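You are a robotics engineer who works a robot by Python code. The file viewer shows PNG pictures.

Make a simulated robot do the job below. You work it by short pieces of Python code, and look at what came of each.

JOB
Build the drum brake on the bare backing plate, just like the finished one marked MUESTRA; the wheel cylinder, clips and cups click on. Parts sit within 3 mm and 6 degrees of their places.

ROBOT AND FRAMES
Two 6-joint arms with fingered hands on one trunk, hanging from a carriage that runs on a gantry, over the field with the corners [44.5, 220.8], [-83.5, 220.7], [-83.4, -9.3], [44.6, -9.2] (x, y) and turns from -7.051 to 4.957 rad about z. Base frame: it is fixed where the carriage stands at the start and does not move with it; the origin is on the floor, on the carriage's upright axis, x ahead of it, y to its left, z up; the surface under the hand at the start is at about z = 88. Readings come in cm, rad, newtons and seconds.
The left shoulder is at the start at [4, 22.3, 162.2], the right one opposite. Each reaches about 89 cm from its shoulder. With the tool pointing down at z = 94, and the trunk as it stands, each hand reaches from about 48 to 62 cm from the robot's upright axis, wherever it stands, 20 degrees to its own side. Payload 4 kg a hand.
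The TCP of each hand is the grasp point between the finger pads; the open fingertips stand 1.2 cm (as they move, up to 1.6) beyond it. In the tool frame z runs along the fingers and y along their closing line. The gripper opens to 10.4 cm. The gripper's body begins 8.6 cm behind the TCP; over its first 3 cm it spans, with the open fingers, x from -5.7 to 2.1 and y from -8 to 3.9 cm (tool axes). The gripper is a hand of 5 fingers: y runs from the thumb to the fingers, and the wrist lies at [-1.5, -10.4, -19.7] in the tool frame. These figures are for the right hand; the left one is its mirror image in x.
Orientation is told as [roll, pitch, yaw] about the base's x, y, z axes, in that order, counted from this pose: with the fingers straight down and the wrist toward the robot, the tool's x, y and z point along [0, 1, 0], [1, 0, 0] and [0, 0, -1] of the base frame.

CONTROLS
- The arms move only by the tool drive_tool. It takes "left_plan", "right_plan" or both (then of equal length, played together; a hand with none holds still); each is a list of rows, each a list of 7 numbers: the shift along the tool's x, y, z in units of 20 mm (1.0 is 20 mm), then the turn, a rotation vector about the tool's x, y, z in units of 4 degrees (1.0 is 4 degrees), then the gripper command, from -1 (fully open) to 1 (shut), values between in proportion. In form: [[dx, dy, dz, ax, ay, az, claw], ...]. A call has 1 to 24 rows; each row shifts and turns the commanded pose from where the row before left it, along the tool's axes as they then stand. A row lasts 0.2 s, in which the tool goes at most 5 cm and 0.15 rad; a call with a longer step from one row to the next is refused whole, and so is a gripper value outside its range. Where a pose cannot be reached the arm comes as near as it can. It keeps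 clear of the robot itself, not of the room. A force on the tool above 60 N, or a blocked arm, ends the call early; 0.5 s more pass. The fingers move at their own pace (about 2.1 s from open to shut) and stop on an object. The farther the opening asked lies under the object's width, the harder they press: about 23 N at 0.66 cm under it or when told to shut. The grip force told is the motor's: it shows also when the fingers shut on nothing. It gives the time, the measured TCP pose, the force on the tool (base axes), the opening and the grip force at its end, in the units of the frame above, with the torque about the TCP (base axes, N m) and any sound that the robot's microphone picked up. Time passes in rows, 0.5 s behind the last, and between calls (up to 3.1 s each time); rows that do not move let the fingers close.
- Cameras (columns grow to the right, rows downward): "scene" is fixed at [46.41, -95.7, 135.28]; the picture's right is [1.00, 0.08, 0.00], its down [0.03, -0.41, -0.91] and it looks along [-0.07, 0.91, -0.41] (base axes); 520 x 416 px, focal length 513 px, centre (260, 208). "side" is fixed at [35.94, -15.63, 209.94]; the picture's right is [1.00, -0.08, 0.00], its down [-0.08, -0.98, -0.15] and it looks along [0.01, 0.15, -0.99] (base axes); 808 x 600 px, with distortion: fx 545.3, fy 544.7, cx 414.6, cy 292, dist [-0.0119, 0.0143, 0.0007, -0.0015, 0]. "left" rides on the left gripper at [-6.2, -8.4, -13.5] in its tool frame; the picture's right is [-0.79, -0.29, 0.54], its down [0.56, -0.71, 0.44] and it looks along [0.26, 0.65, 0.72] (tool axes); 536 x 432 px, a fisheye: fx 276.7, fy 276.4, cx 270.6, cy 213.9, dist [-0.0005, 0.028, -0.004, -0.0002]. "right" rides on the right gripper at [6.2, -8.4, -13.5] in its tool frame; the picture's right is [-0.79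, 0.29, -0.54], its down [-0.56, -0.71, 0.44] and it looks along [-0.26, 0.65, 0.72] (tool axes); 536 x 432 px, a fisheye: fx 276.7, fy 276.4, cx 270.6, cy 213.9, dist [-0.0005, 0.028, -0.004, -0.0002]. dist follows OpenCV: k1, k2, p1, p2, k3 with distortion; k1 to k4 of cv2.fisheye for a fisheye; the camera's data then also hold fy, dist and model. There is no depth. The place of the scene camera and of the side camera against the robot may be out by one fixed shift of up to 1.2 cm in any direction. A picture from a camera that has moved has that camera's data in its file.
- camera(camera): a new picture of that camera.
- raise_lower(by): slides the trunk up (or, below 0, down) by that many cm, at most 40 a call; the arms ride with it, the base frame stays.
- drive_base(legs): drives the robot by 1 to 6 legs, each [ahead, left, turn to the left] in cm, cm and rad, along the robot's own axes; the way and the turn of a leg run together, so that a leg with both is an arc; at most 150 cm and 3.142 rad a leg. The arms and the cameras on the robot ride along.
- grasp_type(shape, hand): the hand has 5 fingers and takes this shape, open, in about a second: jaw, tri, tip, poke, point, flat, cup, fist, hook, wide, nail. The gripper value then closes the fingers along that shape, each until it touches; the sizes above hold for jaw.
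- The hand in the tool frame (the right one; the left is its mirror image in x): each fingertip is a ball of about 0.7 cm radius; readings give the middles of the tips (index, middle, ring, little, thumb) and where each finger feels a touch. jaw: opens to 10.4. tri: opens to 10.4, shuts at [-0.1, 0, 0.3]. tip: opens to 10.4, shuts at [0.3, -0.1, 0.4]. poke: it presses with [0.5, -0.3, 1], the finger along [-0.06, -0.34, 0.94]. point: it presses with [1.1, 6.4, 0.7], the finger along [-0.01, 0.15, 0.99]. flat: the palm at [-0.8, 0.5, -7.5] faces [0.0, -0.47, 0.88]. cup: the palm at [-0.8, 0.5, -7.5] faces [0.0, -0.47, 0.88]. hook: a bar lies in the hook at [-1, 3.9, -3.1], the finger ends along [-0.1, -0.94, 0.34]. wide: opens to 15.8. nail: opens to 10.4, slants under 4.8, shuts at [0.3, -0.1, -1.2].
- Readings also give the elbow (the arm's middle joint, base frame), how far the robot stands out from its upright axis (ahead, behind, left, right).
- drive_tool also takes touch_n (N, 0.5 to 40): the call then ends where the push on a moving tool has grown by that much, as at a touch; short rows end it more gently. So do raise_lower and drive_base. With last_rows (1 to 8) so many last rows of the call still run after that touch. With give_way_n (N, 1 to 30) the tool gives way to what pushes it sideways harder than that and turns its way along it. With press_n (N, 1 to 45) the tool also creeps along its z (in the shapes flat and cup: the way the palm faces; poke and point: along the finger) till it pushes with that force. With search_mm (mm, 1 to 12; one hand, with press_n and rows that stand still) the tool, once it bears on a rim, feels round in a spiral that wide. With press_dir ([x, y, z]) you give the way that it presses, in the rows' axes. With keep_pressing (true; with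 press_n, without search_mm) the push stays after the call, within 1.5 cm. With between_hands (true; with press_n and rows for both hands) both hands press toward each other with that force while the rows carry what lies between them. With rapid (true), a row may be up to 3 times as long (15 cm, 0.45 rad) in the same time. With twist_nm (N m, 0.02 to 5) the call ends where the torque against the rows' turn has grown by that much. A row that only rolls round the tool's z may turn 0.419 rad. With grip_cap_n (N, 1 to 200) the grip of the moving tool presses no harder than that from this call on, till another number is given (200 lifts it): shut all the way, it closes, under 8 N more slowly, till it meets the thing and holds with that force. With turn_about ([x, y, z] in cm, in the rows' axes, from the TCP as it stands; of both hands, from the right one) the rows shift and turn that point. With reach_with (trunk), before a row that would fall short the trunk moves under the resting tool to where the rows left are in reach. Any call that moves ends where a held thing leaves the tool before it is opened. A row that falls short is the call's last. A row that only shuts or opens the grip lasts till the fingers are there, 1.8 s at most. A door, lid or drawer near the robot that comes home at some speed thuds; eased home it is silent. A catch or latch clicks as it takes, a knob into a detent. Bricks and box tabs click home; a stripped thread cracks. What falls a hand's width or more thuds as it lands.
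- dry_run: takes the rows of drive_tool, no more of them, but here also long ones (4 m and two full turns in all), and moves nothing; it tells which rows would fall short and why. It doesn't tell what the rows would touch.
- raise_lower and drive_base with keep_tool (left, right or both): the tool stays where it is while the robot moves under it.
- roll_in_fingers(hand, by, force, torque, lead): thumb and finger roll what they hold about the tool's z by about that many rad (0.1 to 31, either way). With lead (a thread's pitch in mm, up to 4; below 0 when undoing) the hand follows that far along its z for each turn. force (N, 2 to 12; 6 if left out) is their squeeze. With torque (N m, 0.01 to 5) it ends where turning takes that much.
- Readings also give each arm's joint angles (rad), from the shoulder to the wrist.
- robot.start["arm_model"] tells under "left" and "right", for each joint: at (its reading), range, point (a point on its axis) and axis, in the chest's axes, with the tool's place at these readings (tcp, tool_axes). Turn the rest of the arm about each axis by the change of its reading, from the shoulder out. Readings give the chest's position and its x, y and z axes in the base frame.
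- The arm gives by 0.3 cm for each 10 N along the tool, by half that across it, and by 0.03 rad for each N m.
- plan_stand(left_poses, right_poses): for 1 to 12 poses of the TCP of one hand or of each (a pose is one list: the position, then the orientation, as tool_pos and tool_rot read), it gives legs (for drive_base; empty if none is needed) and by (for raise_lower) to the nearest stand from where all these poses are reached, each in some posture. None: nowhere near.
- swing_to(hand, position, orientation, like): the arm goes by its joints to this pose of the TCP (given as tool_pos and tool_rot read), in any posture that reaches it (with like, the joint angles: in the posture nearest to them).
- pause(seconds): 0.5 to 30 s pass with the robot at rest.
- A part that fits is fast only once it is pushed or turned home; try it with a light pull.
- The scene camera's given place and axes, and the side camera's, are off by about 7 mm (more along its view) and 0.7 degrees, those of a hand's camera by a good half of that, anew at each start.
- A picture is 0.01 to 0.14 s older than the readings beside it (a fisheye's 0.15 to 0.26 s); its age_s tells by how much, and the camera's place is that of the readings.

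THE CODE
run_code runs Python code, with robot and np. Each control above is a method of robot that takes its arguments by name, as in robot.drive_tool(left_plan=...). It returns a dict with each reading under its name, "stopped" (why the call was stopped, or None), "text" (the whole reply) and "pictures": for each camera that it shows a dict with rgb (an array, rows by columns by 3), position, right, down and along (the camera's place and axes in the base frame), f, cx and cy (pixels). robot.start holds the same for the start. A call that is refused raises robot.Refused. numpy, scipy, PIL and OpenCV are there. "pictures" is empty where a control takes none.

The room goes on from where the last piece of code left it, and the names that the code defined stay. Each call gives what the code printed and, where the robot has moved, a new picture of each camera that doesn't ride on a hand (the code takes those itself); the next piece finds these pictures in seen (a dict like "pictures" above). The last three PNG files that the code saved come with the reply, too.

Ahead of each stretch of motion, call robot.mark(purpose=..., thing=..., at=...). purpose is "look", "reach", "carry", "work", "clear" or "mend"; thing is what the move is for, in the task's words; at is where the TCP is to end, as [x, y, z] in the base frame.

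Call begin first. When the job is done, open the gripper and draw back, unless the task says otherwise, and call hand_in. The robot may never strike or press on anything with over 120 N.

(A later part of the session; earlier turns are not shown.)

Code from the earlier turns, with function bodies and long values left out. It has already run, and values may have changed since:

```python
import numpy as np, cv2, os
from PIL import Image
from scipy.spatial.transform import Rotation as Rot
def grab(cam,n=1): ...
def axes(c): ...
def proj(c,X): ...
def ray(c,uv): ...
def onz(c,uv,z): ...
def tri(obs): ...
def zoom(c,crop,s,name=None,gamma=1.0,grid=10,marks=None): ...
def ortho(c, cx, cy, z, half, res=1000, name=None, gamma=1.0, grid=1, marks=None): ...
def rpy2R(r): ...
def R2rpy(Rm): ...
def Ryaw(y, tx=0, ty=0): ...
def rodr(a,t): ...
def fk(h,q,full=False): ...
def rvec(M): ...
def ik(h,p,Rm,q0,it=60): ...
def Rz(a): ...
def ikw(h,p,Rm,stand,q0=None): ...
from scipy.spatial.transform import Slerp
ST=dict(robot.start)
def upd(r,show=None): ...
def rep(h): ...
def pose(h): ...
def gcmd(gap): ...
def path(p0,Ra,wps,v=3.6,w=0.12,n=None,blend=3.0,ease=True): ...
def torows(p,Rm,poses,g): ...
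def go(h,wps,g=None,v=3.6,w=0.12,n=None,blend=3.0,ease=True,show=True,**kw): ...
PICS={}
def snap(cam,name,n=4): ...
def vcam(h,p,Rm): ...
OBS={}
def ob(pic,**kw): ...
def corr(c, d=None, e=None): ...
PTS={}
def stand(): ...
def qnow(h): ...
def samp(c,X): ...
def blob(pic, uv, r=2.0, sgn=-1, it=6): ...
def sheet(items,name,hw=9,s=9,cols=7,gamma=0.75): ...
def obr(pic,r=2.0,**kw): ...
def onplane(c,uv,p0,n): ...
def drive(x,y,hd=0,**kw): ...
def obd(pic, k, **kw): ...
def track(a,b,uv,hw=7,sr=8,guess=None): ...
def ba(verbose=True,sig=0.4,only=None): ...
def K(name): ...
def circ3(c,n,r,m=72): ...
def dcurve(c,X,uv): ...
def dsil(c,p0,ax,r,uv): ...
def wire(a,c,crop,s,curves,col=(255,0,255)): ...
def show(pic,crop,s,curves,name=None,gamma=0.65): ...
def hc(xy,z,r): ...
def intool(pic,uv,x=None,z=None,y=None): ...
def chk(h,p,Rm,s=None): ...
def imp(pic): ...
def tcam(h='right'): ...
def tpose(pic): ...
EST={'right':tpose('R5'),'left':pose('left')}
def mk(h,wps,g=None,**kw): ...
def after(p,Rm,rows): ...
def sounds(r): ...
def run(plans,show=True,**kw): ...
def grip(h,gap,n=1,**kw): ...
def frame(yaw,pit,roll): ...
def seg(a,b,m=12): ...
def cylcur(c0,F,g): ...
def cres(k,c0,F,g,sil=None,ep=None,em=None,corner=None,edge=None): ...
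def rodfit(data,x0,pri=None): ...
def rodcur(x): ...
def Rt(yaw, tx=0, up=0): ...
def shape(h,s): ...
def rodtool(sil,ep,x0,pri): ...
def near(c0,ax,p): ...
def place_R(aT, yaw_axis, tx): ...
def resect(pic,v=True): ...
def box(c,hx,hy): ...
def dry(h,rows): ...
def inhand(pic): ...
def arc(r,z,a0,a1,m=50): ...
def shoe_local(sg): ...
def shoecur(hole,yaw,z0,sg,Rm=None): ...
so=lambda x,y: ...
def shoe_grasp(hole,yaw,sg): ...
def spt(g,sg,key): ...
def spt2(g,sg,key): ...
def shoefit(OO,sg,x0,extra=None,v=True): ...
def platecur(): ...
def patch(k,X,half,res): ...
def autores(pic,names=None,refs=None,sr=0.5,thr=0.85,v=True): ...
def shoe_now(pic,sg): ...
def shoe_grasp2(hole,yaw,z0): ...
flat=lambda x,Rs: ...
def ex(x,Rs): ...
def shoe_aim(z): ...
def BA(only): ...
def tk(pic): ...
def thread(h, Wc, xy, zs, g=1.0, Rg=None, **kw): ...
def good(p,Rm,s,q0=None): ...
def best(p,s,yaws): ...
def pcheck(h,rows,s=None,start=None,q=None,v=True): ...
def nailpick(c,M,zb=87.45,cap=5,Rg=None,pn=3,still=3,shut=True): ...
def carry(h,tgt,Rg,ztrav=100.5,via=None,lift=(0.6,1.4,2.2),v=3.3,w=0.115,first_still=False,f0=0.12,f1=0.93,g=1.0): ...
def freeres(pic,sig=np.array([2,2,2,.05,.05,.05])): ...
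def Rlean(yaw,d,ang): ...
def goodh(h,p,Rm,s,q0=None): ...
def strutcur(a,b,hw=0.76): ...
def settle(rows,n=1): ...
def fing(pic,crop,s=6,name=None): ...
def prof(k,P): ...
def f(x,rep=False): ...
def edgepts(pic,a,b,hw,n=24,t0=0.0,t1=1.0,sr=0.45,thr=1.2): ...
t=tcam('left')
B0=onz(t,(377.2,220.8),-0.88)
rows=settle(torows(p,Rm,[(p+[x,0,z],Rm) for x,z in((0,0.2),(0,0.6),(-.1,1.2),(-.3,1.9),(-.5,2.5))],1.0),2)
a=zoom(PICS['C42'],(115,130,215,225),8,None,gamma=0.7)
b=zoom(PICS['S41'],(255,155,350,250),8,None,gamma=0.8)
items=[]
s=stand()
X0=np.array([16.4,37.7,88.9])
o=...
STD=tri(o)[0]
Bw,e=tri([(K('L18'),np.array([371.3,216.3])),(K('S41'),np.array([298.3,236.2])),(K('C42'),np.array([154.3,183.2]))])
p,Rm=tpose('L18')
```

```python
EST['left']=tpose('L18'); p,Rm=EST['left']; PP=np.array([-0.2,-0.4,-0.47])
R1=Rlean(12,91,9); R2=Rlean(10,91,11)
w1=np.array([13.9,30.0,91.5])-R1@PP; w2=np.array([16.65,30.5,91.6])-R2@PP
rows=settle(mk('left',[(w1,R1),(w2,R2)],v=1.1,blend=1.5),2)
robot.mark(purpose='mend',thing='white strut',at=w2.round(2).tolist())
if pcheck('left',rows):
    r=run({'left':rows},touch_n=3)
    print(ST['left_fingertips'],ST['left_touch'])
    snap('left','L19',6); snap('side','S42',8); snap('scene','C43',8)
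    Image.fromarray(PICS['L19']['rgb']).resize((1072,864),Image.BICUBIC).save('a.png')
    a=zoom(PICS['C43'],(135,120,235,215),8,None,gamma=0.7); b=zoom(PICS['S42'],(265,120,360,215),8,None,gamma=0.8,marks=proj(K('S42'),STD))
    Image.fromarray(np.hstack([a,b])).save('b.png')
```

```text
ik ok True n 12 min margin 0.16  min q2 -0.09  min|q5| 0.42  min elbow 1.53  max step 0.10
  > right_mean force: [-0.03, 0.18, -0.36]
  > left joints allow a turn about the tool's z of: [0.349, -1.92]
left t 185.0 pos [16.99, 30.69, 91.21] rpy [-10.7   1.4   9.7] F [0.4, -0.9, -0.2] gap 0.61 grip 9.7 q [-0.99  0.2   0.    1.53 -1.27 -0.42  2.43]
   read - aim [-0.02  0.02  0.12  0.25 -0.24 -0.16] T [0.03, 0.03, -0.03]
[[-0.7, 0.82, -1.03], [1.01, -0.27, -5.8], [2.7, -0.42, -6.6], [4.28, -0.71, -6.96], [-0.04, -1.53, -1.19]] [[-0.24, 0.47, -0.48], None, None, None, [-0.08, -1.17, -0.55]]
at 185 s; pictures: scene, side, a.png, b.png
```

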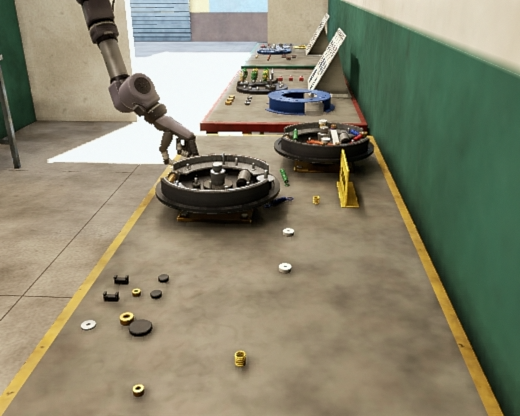

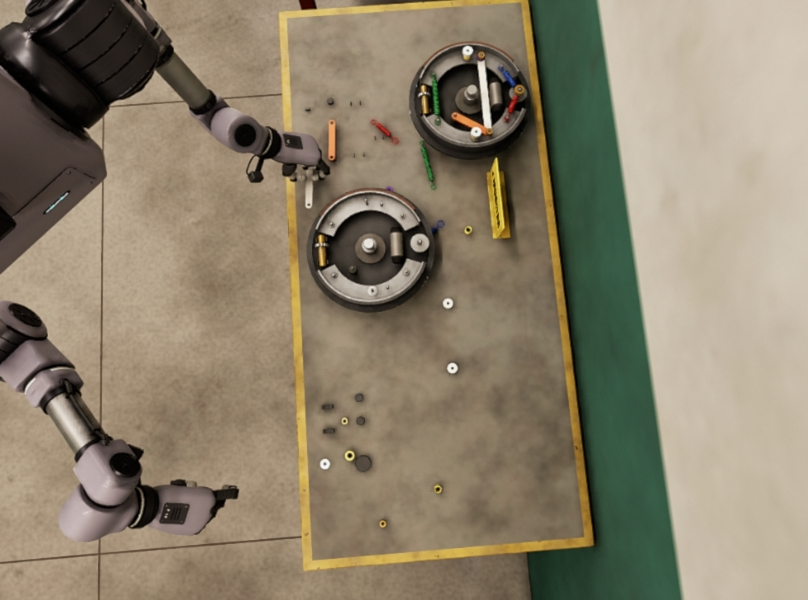

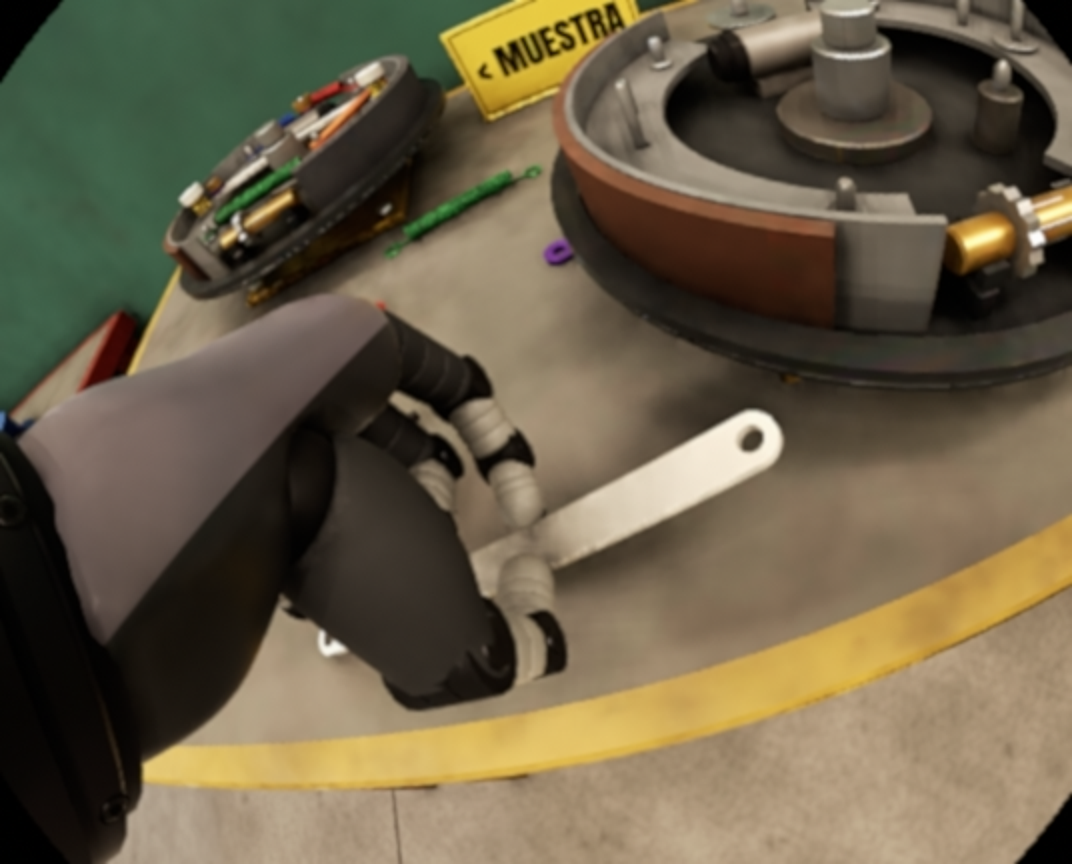

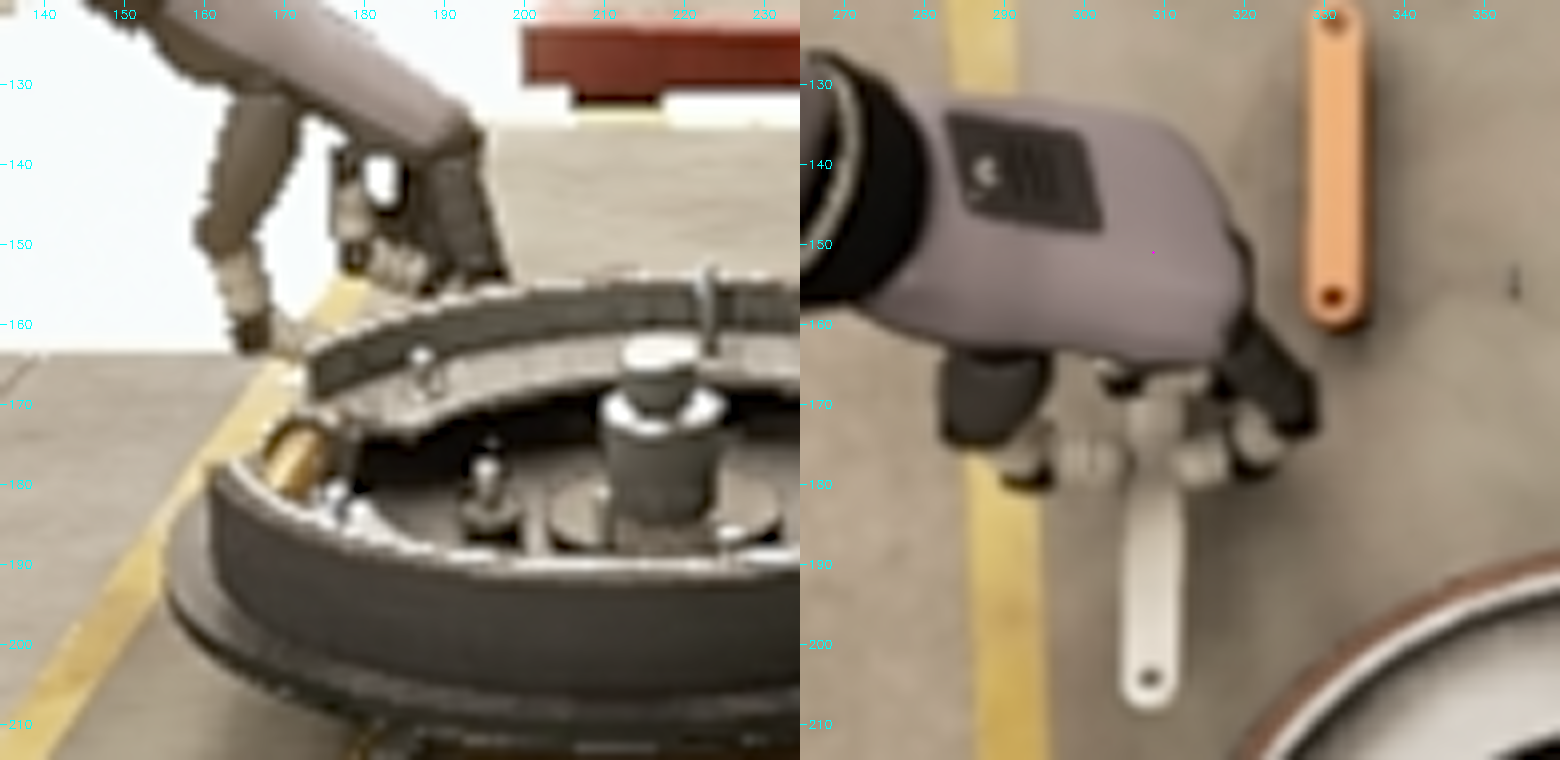

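```python
k=K('L19')
nm=['pinL','post','rd_top','rd_low','grA','grB','purple','s_cupR']
sheet([('L19',n,proj(k,PTS[n])[0]) for n in nm]+[('L19','A',(165,321)),('L19','B',(375,219.5))],'a.png',hw=10,cols=5)
print(autores('L19')[0]); k=K('L19')
Bw,e=tri([(k,np.array([375.0,219.6])),(K('S42'),np.array([307.8,203.7]))]); print('B',Bw,e)
for z in(88.4,88.55,88.7): 
    A=onz(k,(165.5,321),z); print(A,np.linalg.norm(A-Bw),'x at stand',Bw[0]+(A[0]-Bw[0])*(38.2-Bw[1])/(A[1]-Bw[1]))
p,Rm=tpose('L19'); print(p+Rm@[-0.2,-0.36,-0.65])
```

```text
L19 [ 0.04 -0.04 -0.04] [0.08 0.04 0.03] {'post': 0.1, 'rd_top': 0.3}
[17.00565741 30.75304324 91.16652506]
B [16.52576252 23.7035066  93.87489818] [array([-0., -0.]), array([-0.,  0.])]
[16.59747826 41.14217026 88.4       ] 18.27803719322681 x at stand 16.585378716305108
[16.53905645 41.00892948 88.55      ] 18.10614200960198 x at stand 16.536898647790533
[16.48063464 40.8756887  88.7       ] 17.935034032172553 x at stand 16.48766625528511
[16.6795025  30.62135103 91.8509081 ]
at 185 s; pictures: a.png
```

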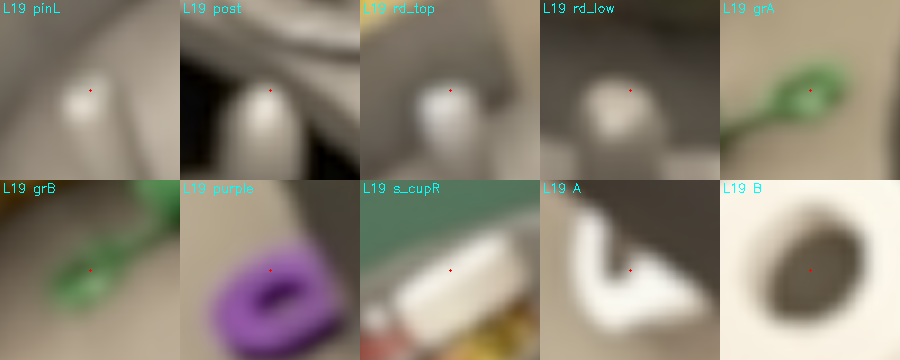

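```python
EST['left']=tpose('L19'); p,Rm=EST['left']
R1=Rlean(10,91,8); R2=Rlean(10.5,91,-1.5)
w1=np.array([16.58,30.4,90.4])-R1@PP; w2=np.array([16.58,28.95,88.3])-R2@PP
rows=mk('left',[(w1,R1),(w2,R2)],v=0.6,blend=0.5)
robot.mark(purpose='mend',thing='white strut',at=w2.round(2).tolist())
if pcheck('left',rows):
    r=run({'left':rows},touch_n=2.5)
    print(ST['left_fingertips'],ST['left_touch'])
    snap('left','L20',6); snap('side','S43',8)
    print(autores('L20')[0])
    ortho(K('L20'),17,31,88.8,12,900,'a.png',gamma=0.9,marks=[STD[:2]])
```

```text
ik ok True n 8 min margin 0.17  min q2 0.05  min|q5| 0.42  min elbow 1.46  max step 0.09
STOPPED: stopped in row 8 (left hand): the force on the tool changed by as much as was asked; the commanded pose now lies on the row's line, as far along as the tool got
  > left joints allow a turn about the tool's z of: [0.698, -1.92]
  > stopped in row 8 (left hand): the force on the tool changed by as much as was asked; the commanded pose now lies on the row's line, as far along as the tool got
left t 187.4 pos [17.01, 29.14, 88.05] rpy [ 0.1  0.5 10.6] F [0.1, 0.5, 0.5] gap 0.65 grip 10.5 q [-0.85  0.06  0.    1.48 -1.1  -0.58  2.01]
   read - aim [ 0.07 -0.09  0.21 -1.47  0.44  0.11] T [-0.04, 0.01, 0.03]
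[[-0.7, 0.82, -1.03], [1.01, -0.27, -5.8], [2.7, -0.42, -6.6], [4.28, -0.71, -6.96], [0.01, -1.59, -1.32]] [[-0.28, 0.56, -0.51], None, None, None, [0.07, -0.94, -0.43]]
L20 landmarks found: []
[17.02803522 29.21273051 88.04759791]
at 187 s; pictures: scene, side, a.png
```

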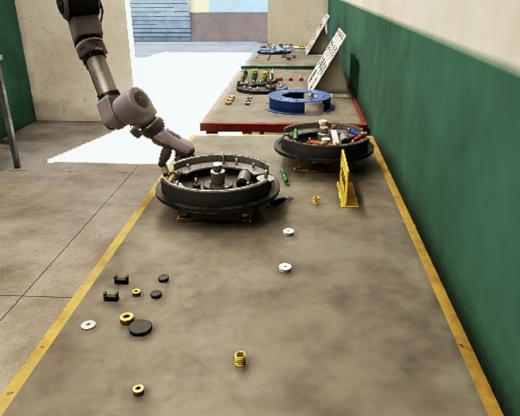

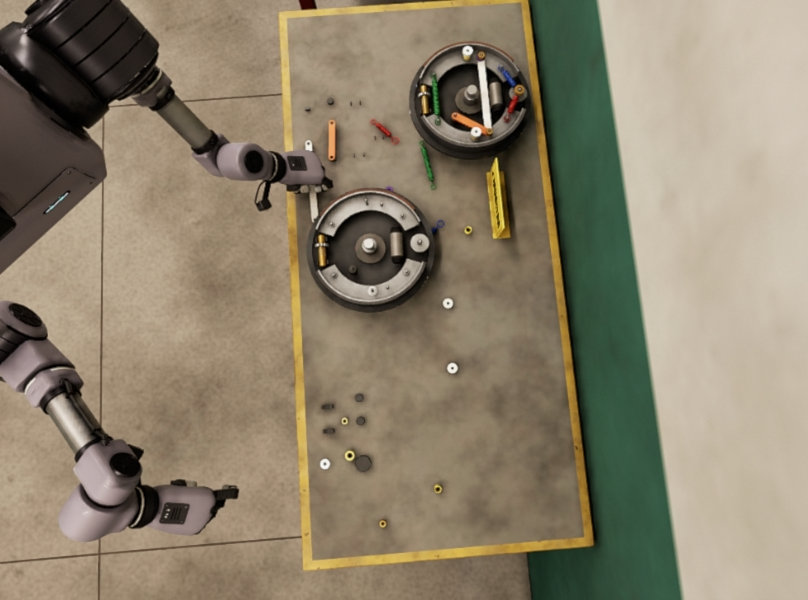

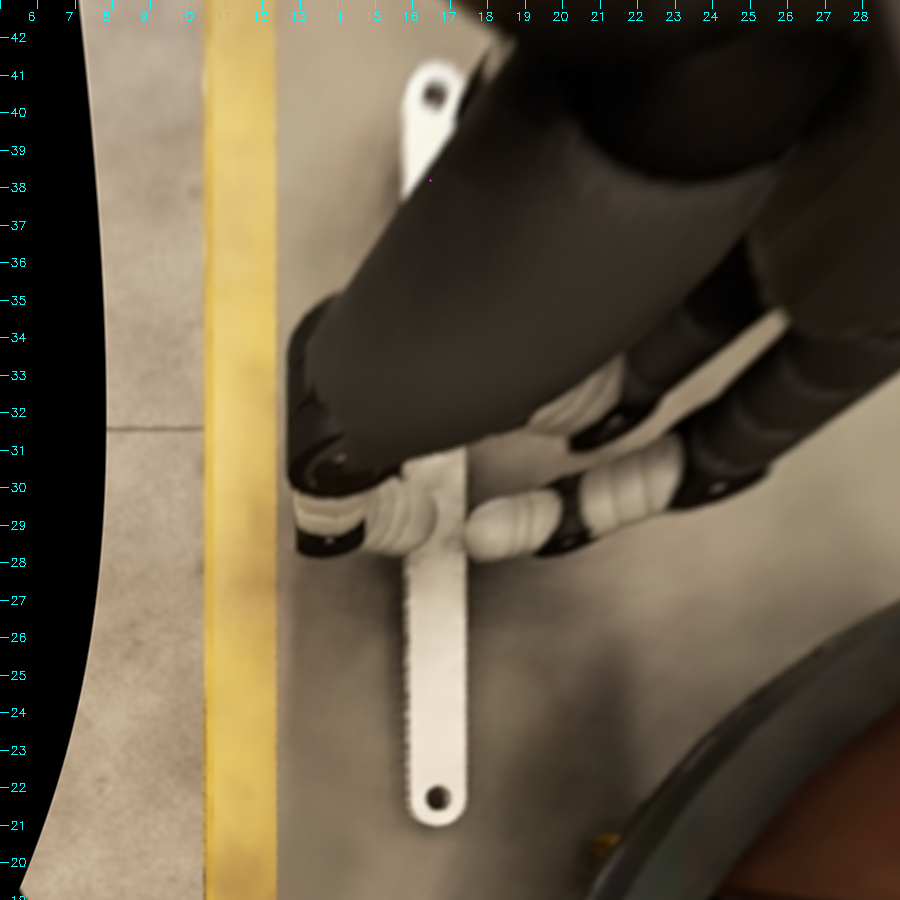

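```python
EST['left']=pose('left'); p,Rm=EST['left']
Rg=Rlean(1,91,-2.7); tgt=np.array([16.75,35.6,92.0])
poses=[(p,Rm)]+path(p,Rm,[(p+[0,0.3,2.2],None),(tgt,Rg)],v=2.0,blend=2)
rows=torows(p,Rm,poses,[gcmd(3.0)]*3+[gcmd(x) for x in np.linspace(4,8,len(poses)-3)])
robot.mark(purpose='mend',thing='white strut',at=tgt.round(2).tolist())
if pcheck('left',rows):
    run({'left':rows}); shape('left','tri'); print(ST['left_fingertips']); rep('left')
    snap('left','L21',6); snap('side','S44',8); k=K('L21')
    Image.fromarray(PICS['L21']['rgb']).resize((1072,864),Image.BICUBIC).save('a.png')
    nm=['pinL','post','rd_top','rd_low','rd_strut','grA','grB','purple','redBig','redSm','levA','spindle']
    sheet([('L21',n,proj(k,PTS[n])[0]) for n in nm],'b.png',hw=10,cols=6)
```

```text
ik ok True n 7 min margin 0.11  min q2 0.06  min|q5| 0.51  min elbow 1.47  max step 0.06
  > left joints allow a turn about the tool's z of: [0.698, -2.094]
left t 190.1 pos [16.67, 35.54, 92.32] rpy [ 3.3 -0.2  1.3] F [-0.2, 0.4, -0.5] gap 6.49 grip 0.0 q [-1.05  0.22  0.    1.58 -1.15 -0.52  2.07]
   read - aim [-0.08 -0.06  0.32  0.63 -0.16  0.26] T [0.01, 0.02, -0.02]
[[-1.01, 5.69, 0.31], [0.94, 5.33, 0.4], [2.62, -0.74, -5.45], [4.1, -1.03, -6.15], [-0.07, -5.92, 0.17]]
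left t 191.1 pos [16.67, 35.54, 92.32] rpy [ 3.4 -0.2  1.3] F [0.1, 0.2, -0.7] gap 9.6 grip 0.0 q [-1.05  0.22  0.    1.58 -1.15 -0.52  2.07]
at 191 s; pictures: scene, side, a.png, b.png
```

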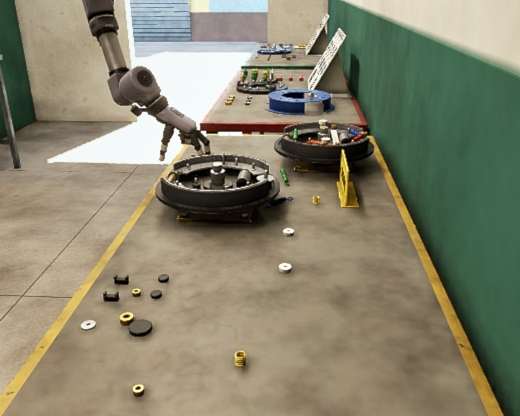

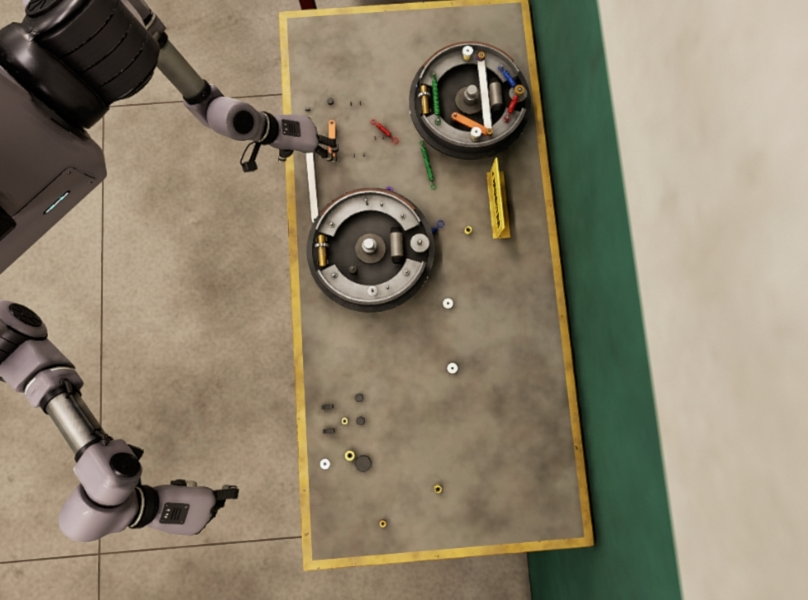

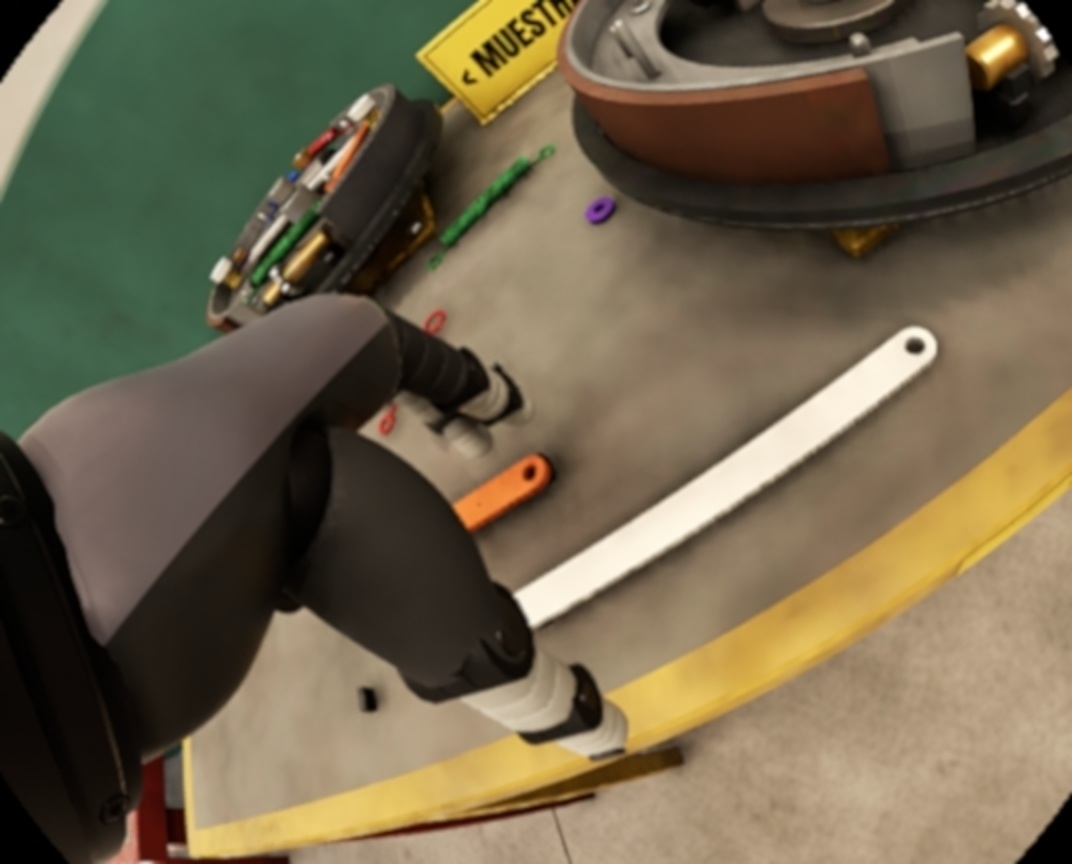

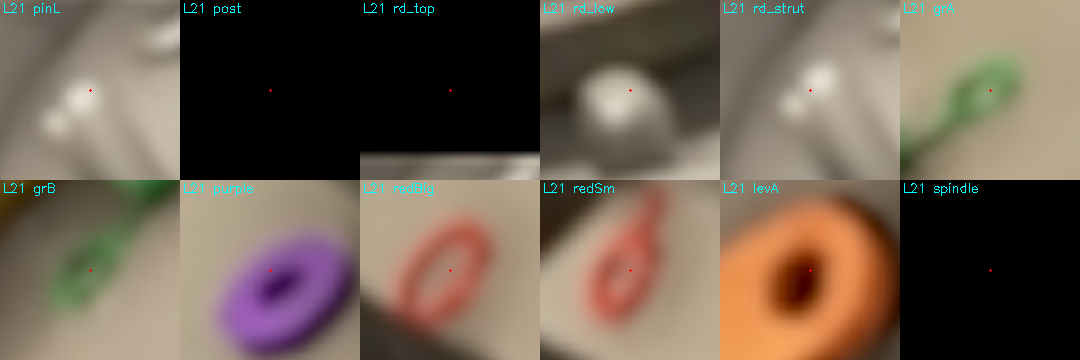

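```python
k=K('L21')
obd('L21',k,pinL=(-9,6),rd_low=(-16,5),rd_strut=(-17,13),grA=(-4,-1),grB=(-6,4),redBig=(-6,5),redSm=(-10,11),levA=(-13,10))
uvp=proj(k,PTS['purple'])[0]+np.array([9,15])/9
resect('L21'); k=K('L21')
k9=K('L19'); print(OBS['purple'].keys())
ob('L21',purple=uvp); ob('L19',purple=proj(k9,PTS['purple'])[0]+np.array([11,22])/9)
print(tri([(K(p),uv) for p,uv in OBS['purple'].items()]))
sheet([('L21','B',(457.5,172.5))],'c.png',hw=14,cols=1)
Bw=onz(k,(457.6,172.4),88.37); print(Bw)
Ad=Bw+18.33*np.array([-0.02,1,0.047]); Ed=edgepts('L21',Bw,Ad,0.78,24,0.04,0.75)
u=(Ad-Bw)/np.linalg.norm(Ad-Bw); nn=np.cross([0,0,1.],u); nn/=np.linalg.norm(nn); w=np.cross(u,nn)
D=np.array([np.r_[sg,onplane(k,uv,Bw,w).ravel()] for sg,uv in Ed])
for sg in(1,-1): print(sg,np.polyval(np.polyfit(D[D[:,0]==sg,2],D[D[:,0]==sg,1],1),[22,29,36,38.2]))
print(tpose('L21')[0])
ortho(K('S44'),17,31,88.8,12,700,'a.png',gamma=0.9,marks=[STD[:2],Bw[:2]])
```

```text
L21 [ 0.1  -0.05 -0.02] [0.05 0.02 0.02] {'pinL': 0.5, 'redBig': 0.2, 'redSm': 0.6, 'grA': 0.8, 'grB': 0.2, 'levA': 0.3, 'rd_low': 0.3, 'rd_strut': 0.9}
dict_keys(['S0', 'L0'])
(array([34.44905591, 27.61966714, 88.39919737]), [array([-0.1,  0.6]), array([-0.1,  0. ]), array([-0.7,  0.7]), array([-0.3, -0.6])])
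[16.94814337 21.6512381  88.37      ]
1 [16.14991081 15.94228363 15.73465644 15.66940219]
-1 [17.75611147 17.55614495 17.35617844 17.29333181]
[16.71244646 35.5636508  92.23028927]
at 191 s; pictures: c.png, a.png
```

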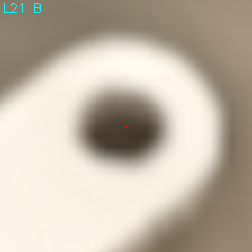

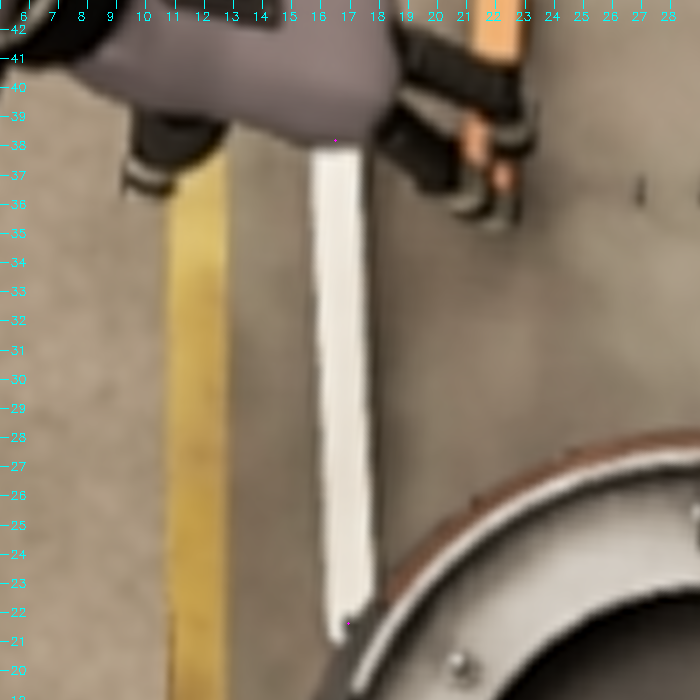

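```python
PTS['purple']=np.array([34.45,27.62,88.40])
EST['left']=tpose('L21'); p,Rm=EST['left']
Rg=Rlean(1.7,91.7,-2.7); GT=np.array([16.54,36.1,88.84]); MT=np.array([0.05,-0.1,0.33]); tg=GT-Rg@MT; print(tg)
ps=path(p,Rm,[(tg+[0,0,0.9],Rg)],n=7,ease=False)
rows=settle(torows(p,Rm,ps,gcmd(3.2)),2)
robot.mark(purpose='reach',thing='white strut',at=tg.round(2).tolist())
if pcheck('left',rows):
    run({'left':rows}); print(ST['left_fingertips'])
    snap('left','L22',6); print(autores('L22')[0])
    p,Rm=tpose('L22'); print([ (p+Rm@np.array(x)).round(2) for x in ST['left_fingertips']])
    sB=np.array([16.95,21.68,88.37]); sA=sB+18.33*np.array([-0.0293,0.9985,0.0463])
    show('L22',(180,150,520,350),3,strutcur(sA,sB,0.8),'a.png',gamma=0.9)
```

```text
[16.64189882 36.03750583 89.16727834]
ik ok True n 9 min margin 0.11  min q2 0.22  min|q5| 0.49  min elbow 1.48  max step 0.02
  > right_mean force: [0.11, -0.35, -0.05]
  > left joints allow a turn about the tool's z of: [0.698, -2.094]
left t 193.6 pos [16.7, 36.22, 89.95] rpy [ 2.6 -0.2  1.7] F [0.0, 0.4, 0.1] gap 3.08 grip 0.0 q [-1.    0.23  0.    1.48 -1.25 -0.49  2.21]
   read - aim [ 0.06  0.18 -0.12 -0.06 -0.17  0.02] T [-0.03, -0.03, -0.01]
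[[-0.75, 2.31, 0.45], [1.01, 2.37, 0.41], [2.62, -0.74, -5.45], [4.12, -1.01, -6.06], [0.08, -2.26, 0.28]]
L22 [-0.05 -0.    0.07] [-0.04 -0.04 -0.01] {'purple': 0.3, 'grA': 0.8, 'grB': 1.0}
[16.68289813 36.17192575 90.04132875]
[array([19.01, 35.51, 89.56]), array([19.02, 37.27, 89.69]), array([15.86, 38.5 , 95.61]), array([15.54, 39.96, 96.29]), array([14.42, 36.2 , 89.76])]
at 194 s; pictures: scene, side, a.png
```

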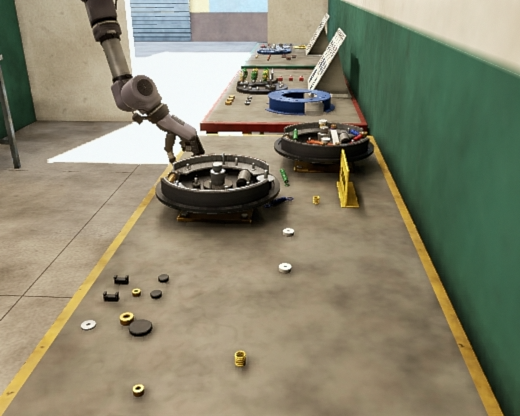

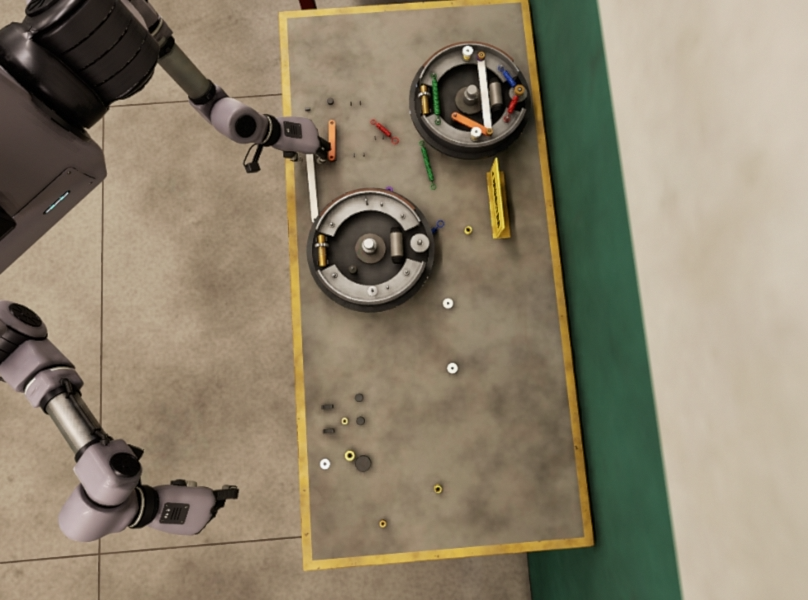

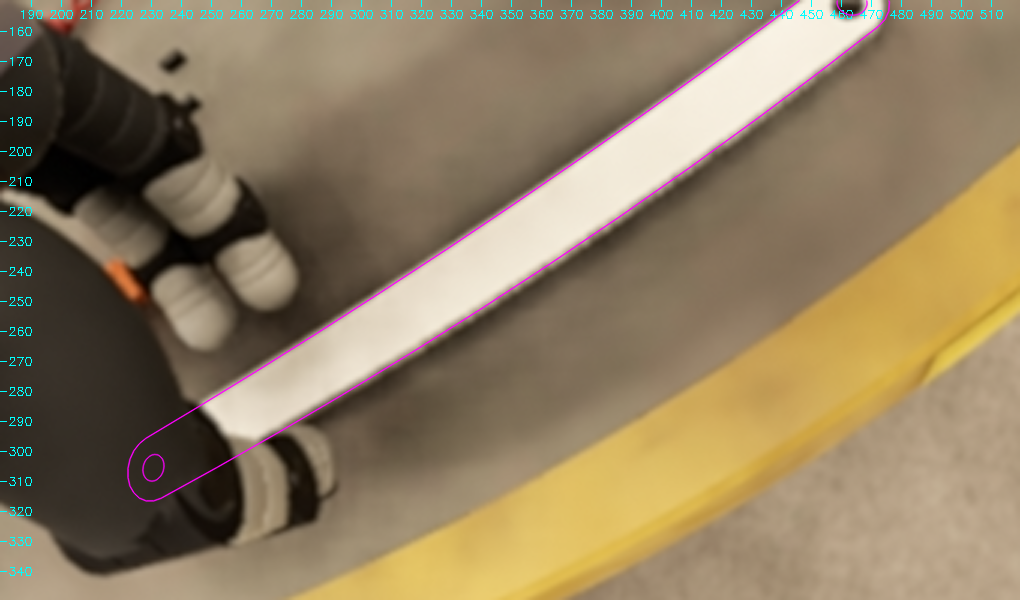

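```python
EST['left']=tpose('L22'); p,Rm=EST['left']
Rg=Rlean(1.7,91.7,-2.7)@rodr([1,0,0],np.radians(-1.5)); print('thumb dz',(Rg@[0,-1.5,0])[2])
tg=p+[-0.08,-0.05,-0.82]
rows=settle(mk('left',[(tg,Rg)],n=3),1)
r=run({'left':rows},touch_n=2.5); print(ST['left_touch'] if 'left_touch' in r else None)
r=grip('left',0,grip_cap_n=7); print(ST['left_fingertips'],r.get('left_touch'))
upd(robot.pause(seconds=0.5)); rep('left'); print(ST['left_touch'],ST['left_mean force'])
snap('left','L23',6); print(autores('L23')[0])
show('L23',(180,130,520,350),3,strutcur(sA,sB,0.8),'a.png',gamma=0.9)
p,Rm=tpose('L23'); print('strut mid in tool',Rm.T@(GT-p),'B',Rm.T@(sB-p))
```

```text
thumb dz -0.03922183293320604
STOPPED: stopped in row 4 (left hand): the force on the tool changed by as much as was asked; the commanded pose now lies on the row's line, as far along as the tool got
  > left joints allow a turn about the tool's z of: [0.698, -1.92]
  > stopped in row 4 (left hand): the force on the tool changed by as much as was asked; the commanded pose now lies on the row's line, as far along as the tool got
left t 195.1 pos [16.4, 36.12, 89.2] rpy [ 2.4 -1.4  1.8] F [0.2, 0.0, -0.6] gap 3.2 grip 0.0 q [-0.98  0.22  0.    1.42 -1.35 -0.48  2.32]
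   read - aim [-0.2  -0.   -0.02 -0.3   0.11  0.2 ] T [0.02, 0.03, 0.0]
[None, None, None, None, [-0.31, -2.8, 1.28]]
  > right_mean force: [0.06, 0.05, -0.17]
  > left joints allow a turn about the tool's z of: [0.698, -1.92]
left t 196.8 pos [16.4, 36.12, 89.19] rpy [ 2.4 -1.4  1.8] F [-0.1, 0.1, 0.2] gap 1.06 grip 7.3 q [-0.98  0.22  0.    1.42 -1.35 -0.48  2.32]
   read - aim [ 0.    0.   -0.01  0.    0.    0.  ] T [-0.01, -0.02, -0.02]
[[-0.61, 1.07, 0.36], [1.03, 1.05, 0.27], [2.56, -0.75, -5.95], [4.2, -0.81, -6.41], [-0.07, -1.49, 0.31]] [[-0.56, 0.63, 0.4], [1.02, 0.62, 0.3], None, None, [0.04, -0.98, 0.38]]
left t 197.3 pos [16.4, 36.12, 89.19] rpy [ 2.4 -1.4  1.8] F [0.6, 0.3, 0.1] gap 1.04 grip 6.9 q [-0.98  0.22  0.    1.42 -1.35 -0.48  2.32]
[[-0.58, 0.55, 0.41], [1.01, 0.58, 0.35], None, None, [0.0, -1.01, 0.39]] [-0.01, 0.2, 0.12]
L23 [-0.03 -0.04  0.03] [ 0.03 -0.03  0.01] {'purple': 0.2, 'grA': 0.7, 'grB': 1.0}
[16.54814471 36.11085763 89.28790213]
strut mid in tool [-0.02915502 -0.01939883  0.4467373 ] B [-14.46203071  -0.04879245   0.31775933]
at 197 s; pictures: scene, side, a.png
```

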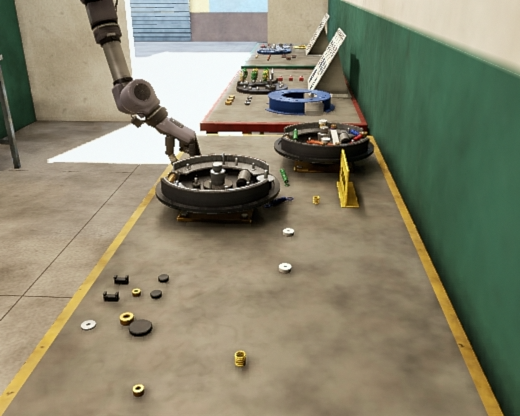

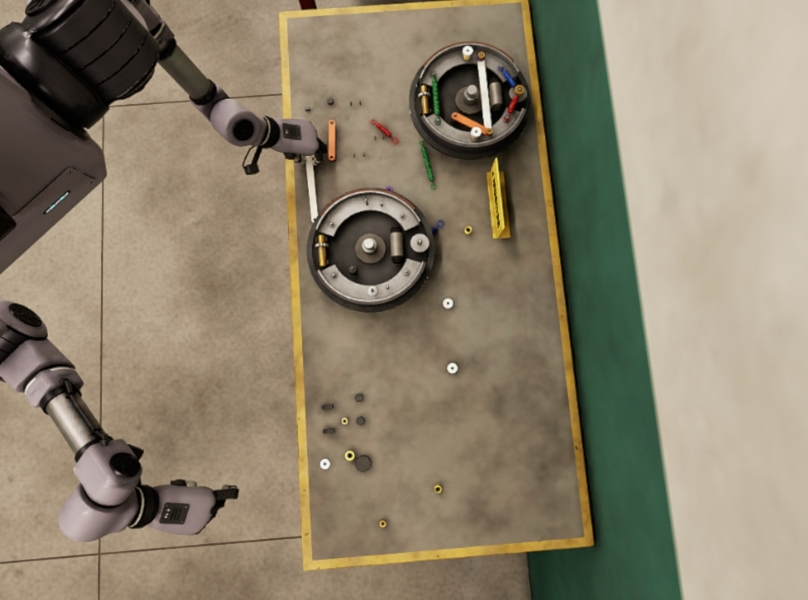

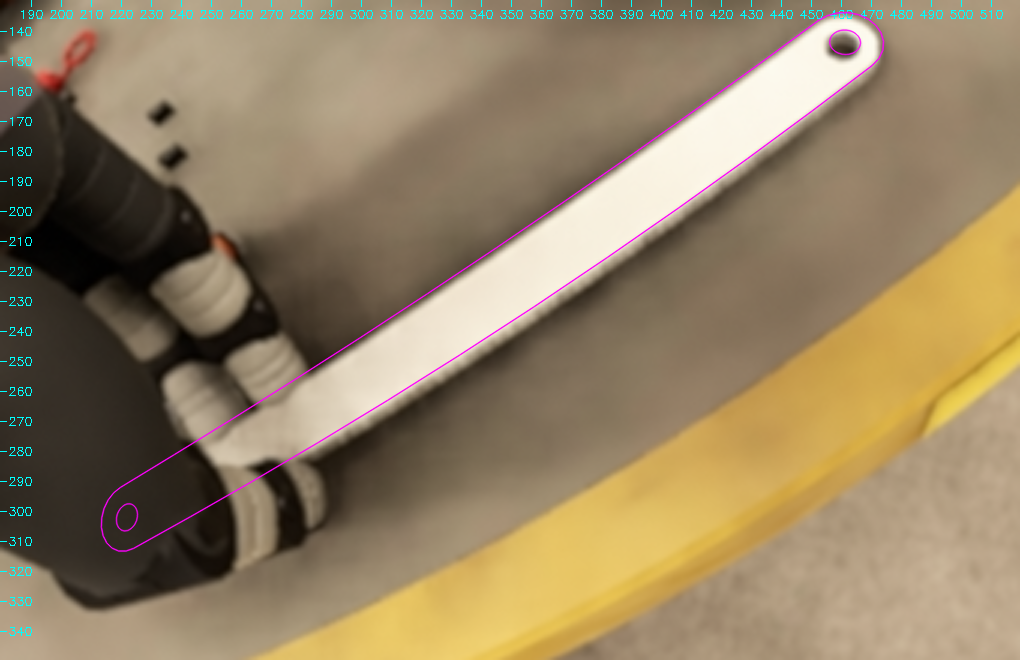

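```python
EST['left']=tpose('L23'); p,Rm=EST['left']; R1=Rlean(1.7,91.7,0)@rodr([1,0,0],np.radians(-0.7))
robot.mark(purpose='carry',thing='white strut',at=(p+[-0.5,0.3,2.5]).round(2).tolist())
sl=Slerp([0,1],Rot.from_matrix([Rm,R1]))
rows=settle(torows(p,Rm,[(p+[x,-x*.6,z],sl(f).as_matrix()) for x,z,f in((0,0.0,0),(0,0.3,.1),(-.1,0.9,.4),(-.3,1.8,.75),(-.5,2.5,1))],1.0),1)
r=run({'left':rows},grip_cap_n=18)
print(ST['left_fingertips'],ST['left_touch'])
snap('left','L24',6); snap('side','S45',8); snap('scene','C44',8)
p3,R3=tpose('L23'); Bt=R3.T@(sB-p3); At=R3.T@(sA-p3)
show(tk('L24'),(180,110,520,350),3,strutcur(At,Bt,0.8),'a.png',gamma=0.9)
```

```text
> left joints allow a turn about the tool's z of: [0.524, -1.92]
left t 198.6 pos [16.09, 36.3, 91.93] rpy [-0.2 -0.9  1.9] F [-0.4, -0.9, 0.1] gap 0.89 grip 18.2 q [-1.07  0.26  0.    1.52 -1.33 -0.48  2.34]
   read - aim [ 0.04 -0.11  0.14 -0.22 -0.17  0.19] T [0.06, -0.03, 0.02]
[[-0.61, 1.07, 0.36], [1.0, 1.14, 0.32], [2.72, -0.31, -6.45], [4.28, -0.77, -7.01], [0.11, -1.47, 0.29]] [[-0.63, 0.6, 0.37], [1.03, 0.61, 0.28], None, None, [0.04, -0.89, 0.28]]
at 199 s; pictures: scene, side, a.png
```

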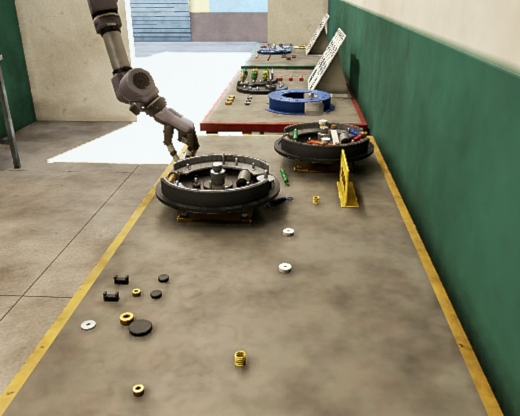

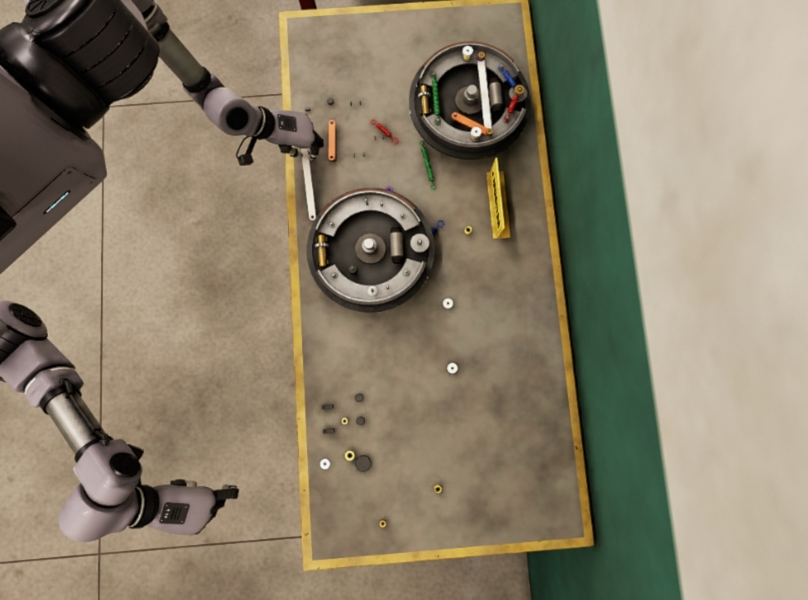

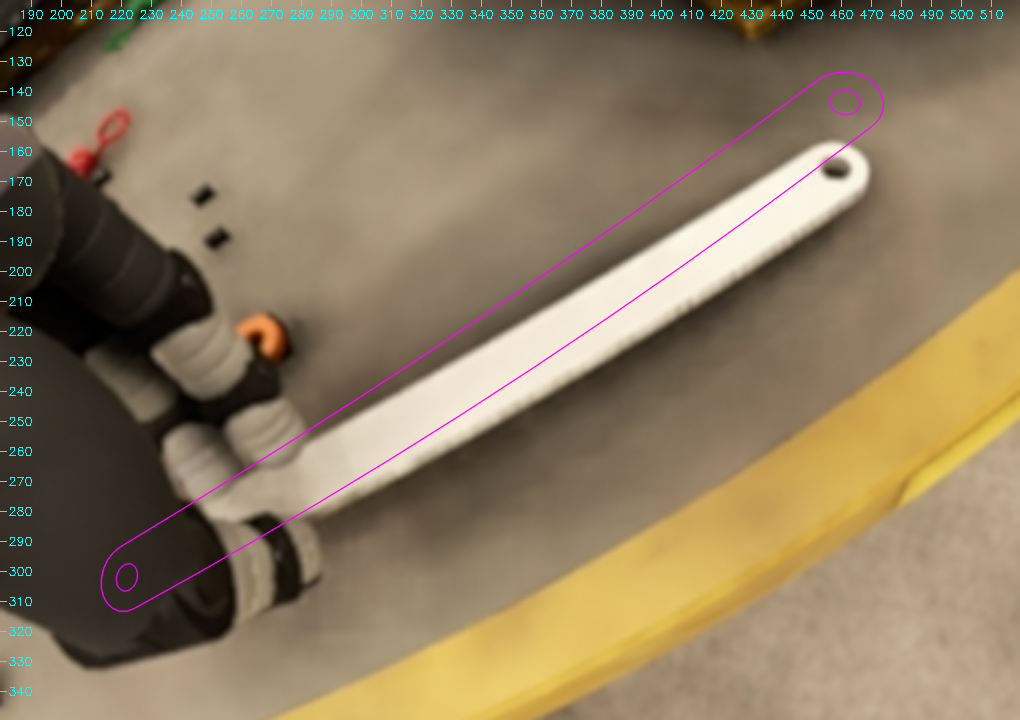

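```python
print(autores('L24')[0]); k=K('L24')
sheet([('L24','B',(458,165.5)),('S45','B',(312,217))],'c.png',hw=10,cols=2)
Bw,e=tri([(k,np.array([458.0,165.4])),(K('S45'),np.array([312.0,217.0]))]); print('B',Bw,e)
p,Rm=tpose('L24'); print('B tool',Rm.T@(Bw-p),'grip',p+Rm@[0,-0.2,0.15])
for z in(88.4,89,89.5,90,91): X=onz(k,(458,165.4),z); print(X,np.linalg.norm(X-(p+Rm@[0,-0.2,0.15])),proj(K('S45'),X))
print(ST['left_ft_torque'],ST['left_wrist_force'])
```

```text
L24 landmarks found: ['grB']
[16.0359493  36.31724922 91.83167405]
B [16.56836153 22.01864557 89.29154368] [array([0.4, 0.1]), array([ 0.1, -0.1])]
B tool [-14.303896     0.05669159   2.56537262] grip [15.83806398 36.31087914 91.67902798]
[17.0849587  21.62099863 88.4       ] 15.102958663298967 [[315.10904244 219.50140578]]
[16.75248624 21.90105511 89.        ] 14.685243874379577 [[313.14271254 217.7021333 ]]
[16.47542587 22.13443551 89.5       ] 14.3570870027193 [[311.49069375 216.19050522]]
[16.19836549 22.36781591 90.        ] 14.04841501680315 [[309.82633861 214.66762327]]
[15.64424473 22.8345767  91.        ] 13.494790558835602 [[306.46006487 211.58759404]]
[0.06, -0.03, 0.02] [-0.4, -0.9, 0.1]
at 199 s; pictures: c.png
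```

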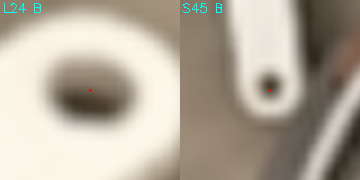

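```python
upd(robot.pause(seconds=0.5)); rep('left'); print(ST['left_fingertips'],ST['left_touch'],ST['left_mean force'])
snap('left','L25',6); snap('side','S46',8)
sheet([('L24','B',(458,165.5)),('L25','B',(458,165.5)),('S45','B',(312,217)),('S46','B',(312,217))],'c.png',hw=14,cols=4)
a=zoom(PICS['L23'],(220,220,320,320),5,None,0.9);b=zoom(PICS['L24'],(220,220,320,320),5,None,0.9);c=zoom(PICS['L25'],(220,220,320,320),5,None,0.9)
Image.fromarray(np.hstack([a,b,c])).save('a.png')
```

```text
left t 199.1 pos [16.08, 36.3, 91.9] rpy [-0.2 -0.9  1.9] F [-0.1, 0.0, -0.9] gap 0.89 grip 17.7 q [-1.07  0.26  0.    1.52 -1.33 -0.48  2.34]
[[-0.61, 1.07, 0.36], [1.0, 1.14, 0.32], [2.72, -0.31, -6.45], [4.28, -0.77, -7.01], [0.11, -1.47, 0.29]] [[-0.62, 0.67, 0.42], [0.94, 0.57, 0.21], None, None, [0.08, -0.88, 0.34]] [0.17, 0.33, -0.8]
at 199 s; pictures: scene, side, c.png, a.png
```

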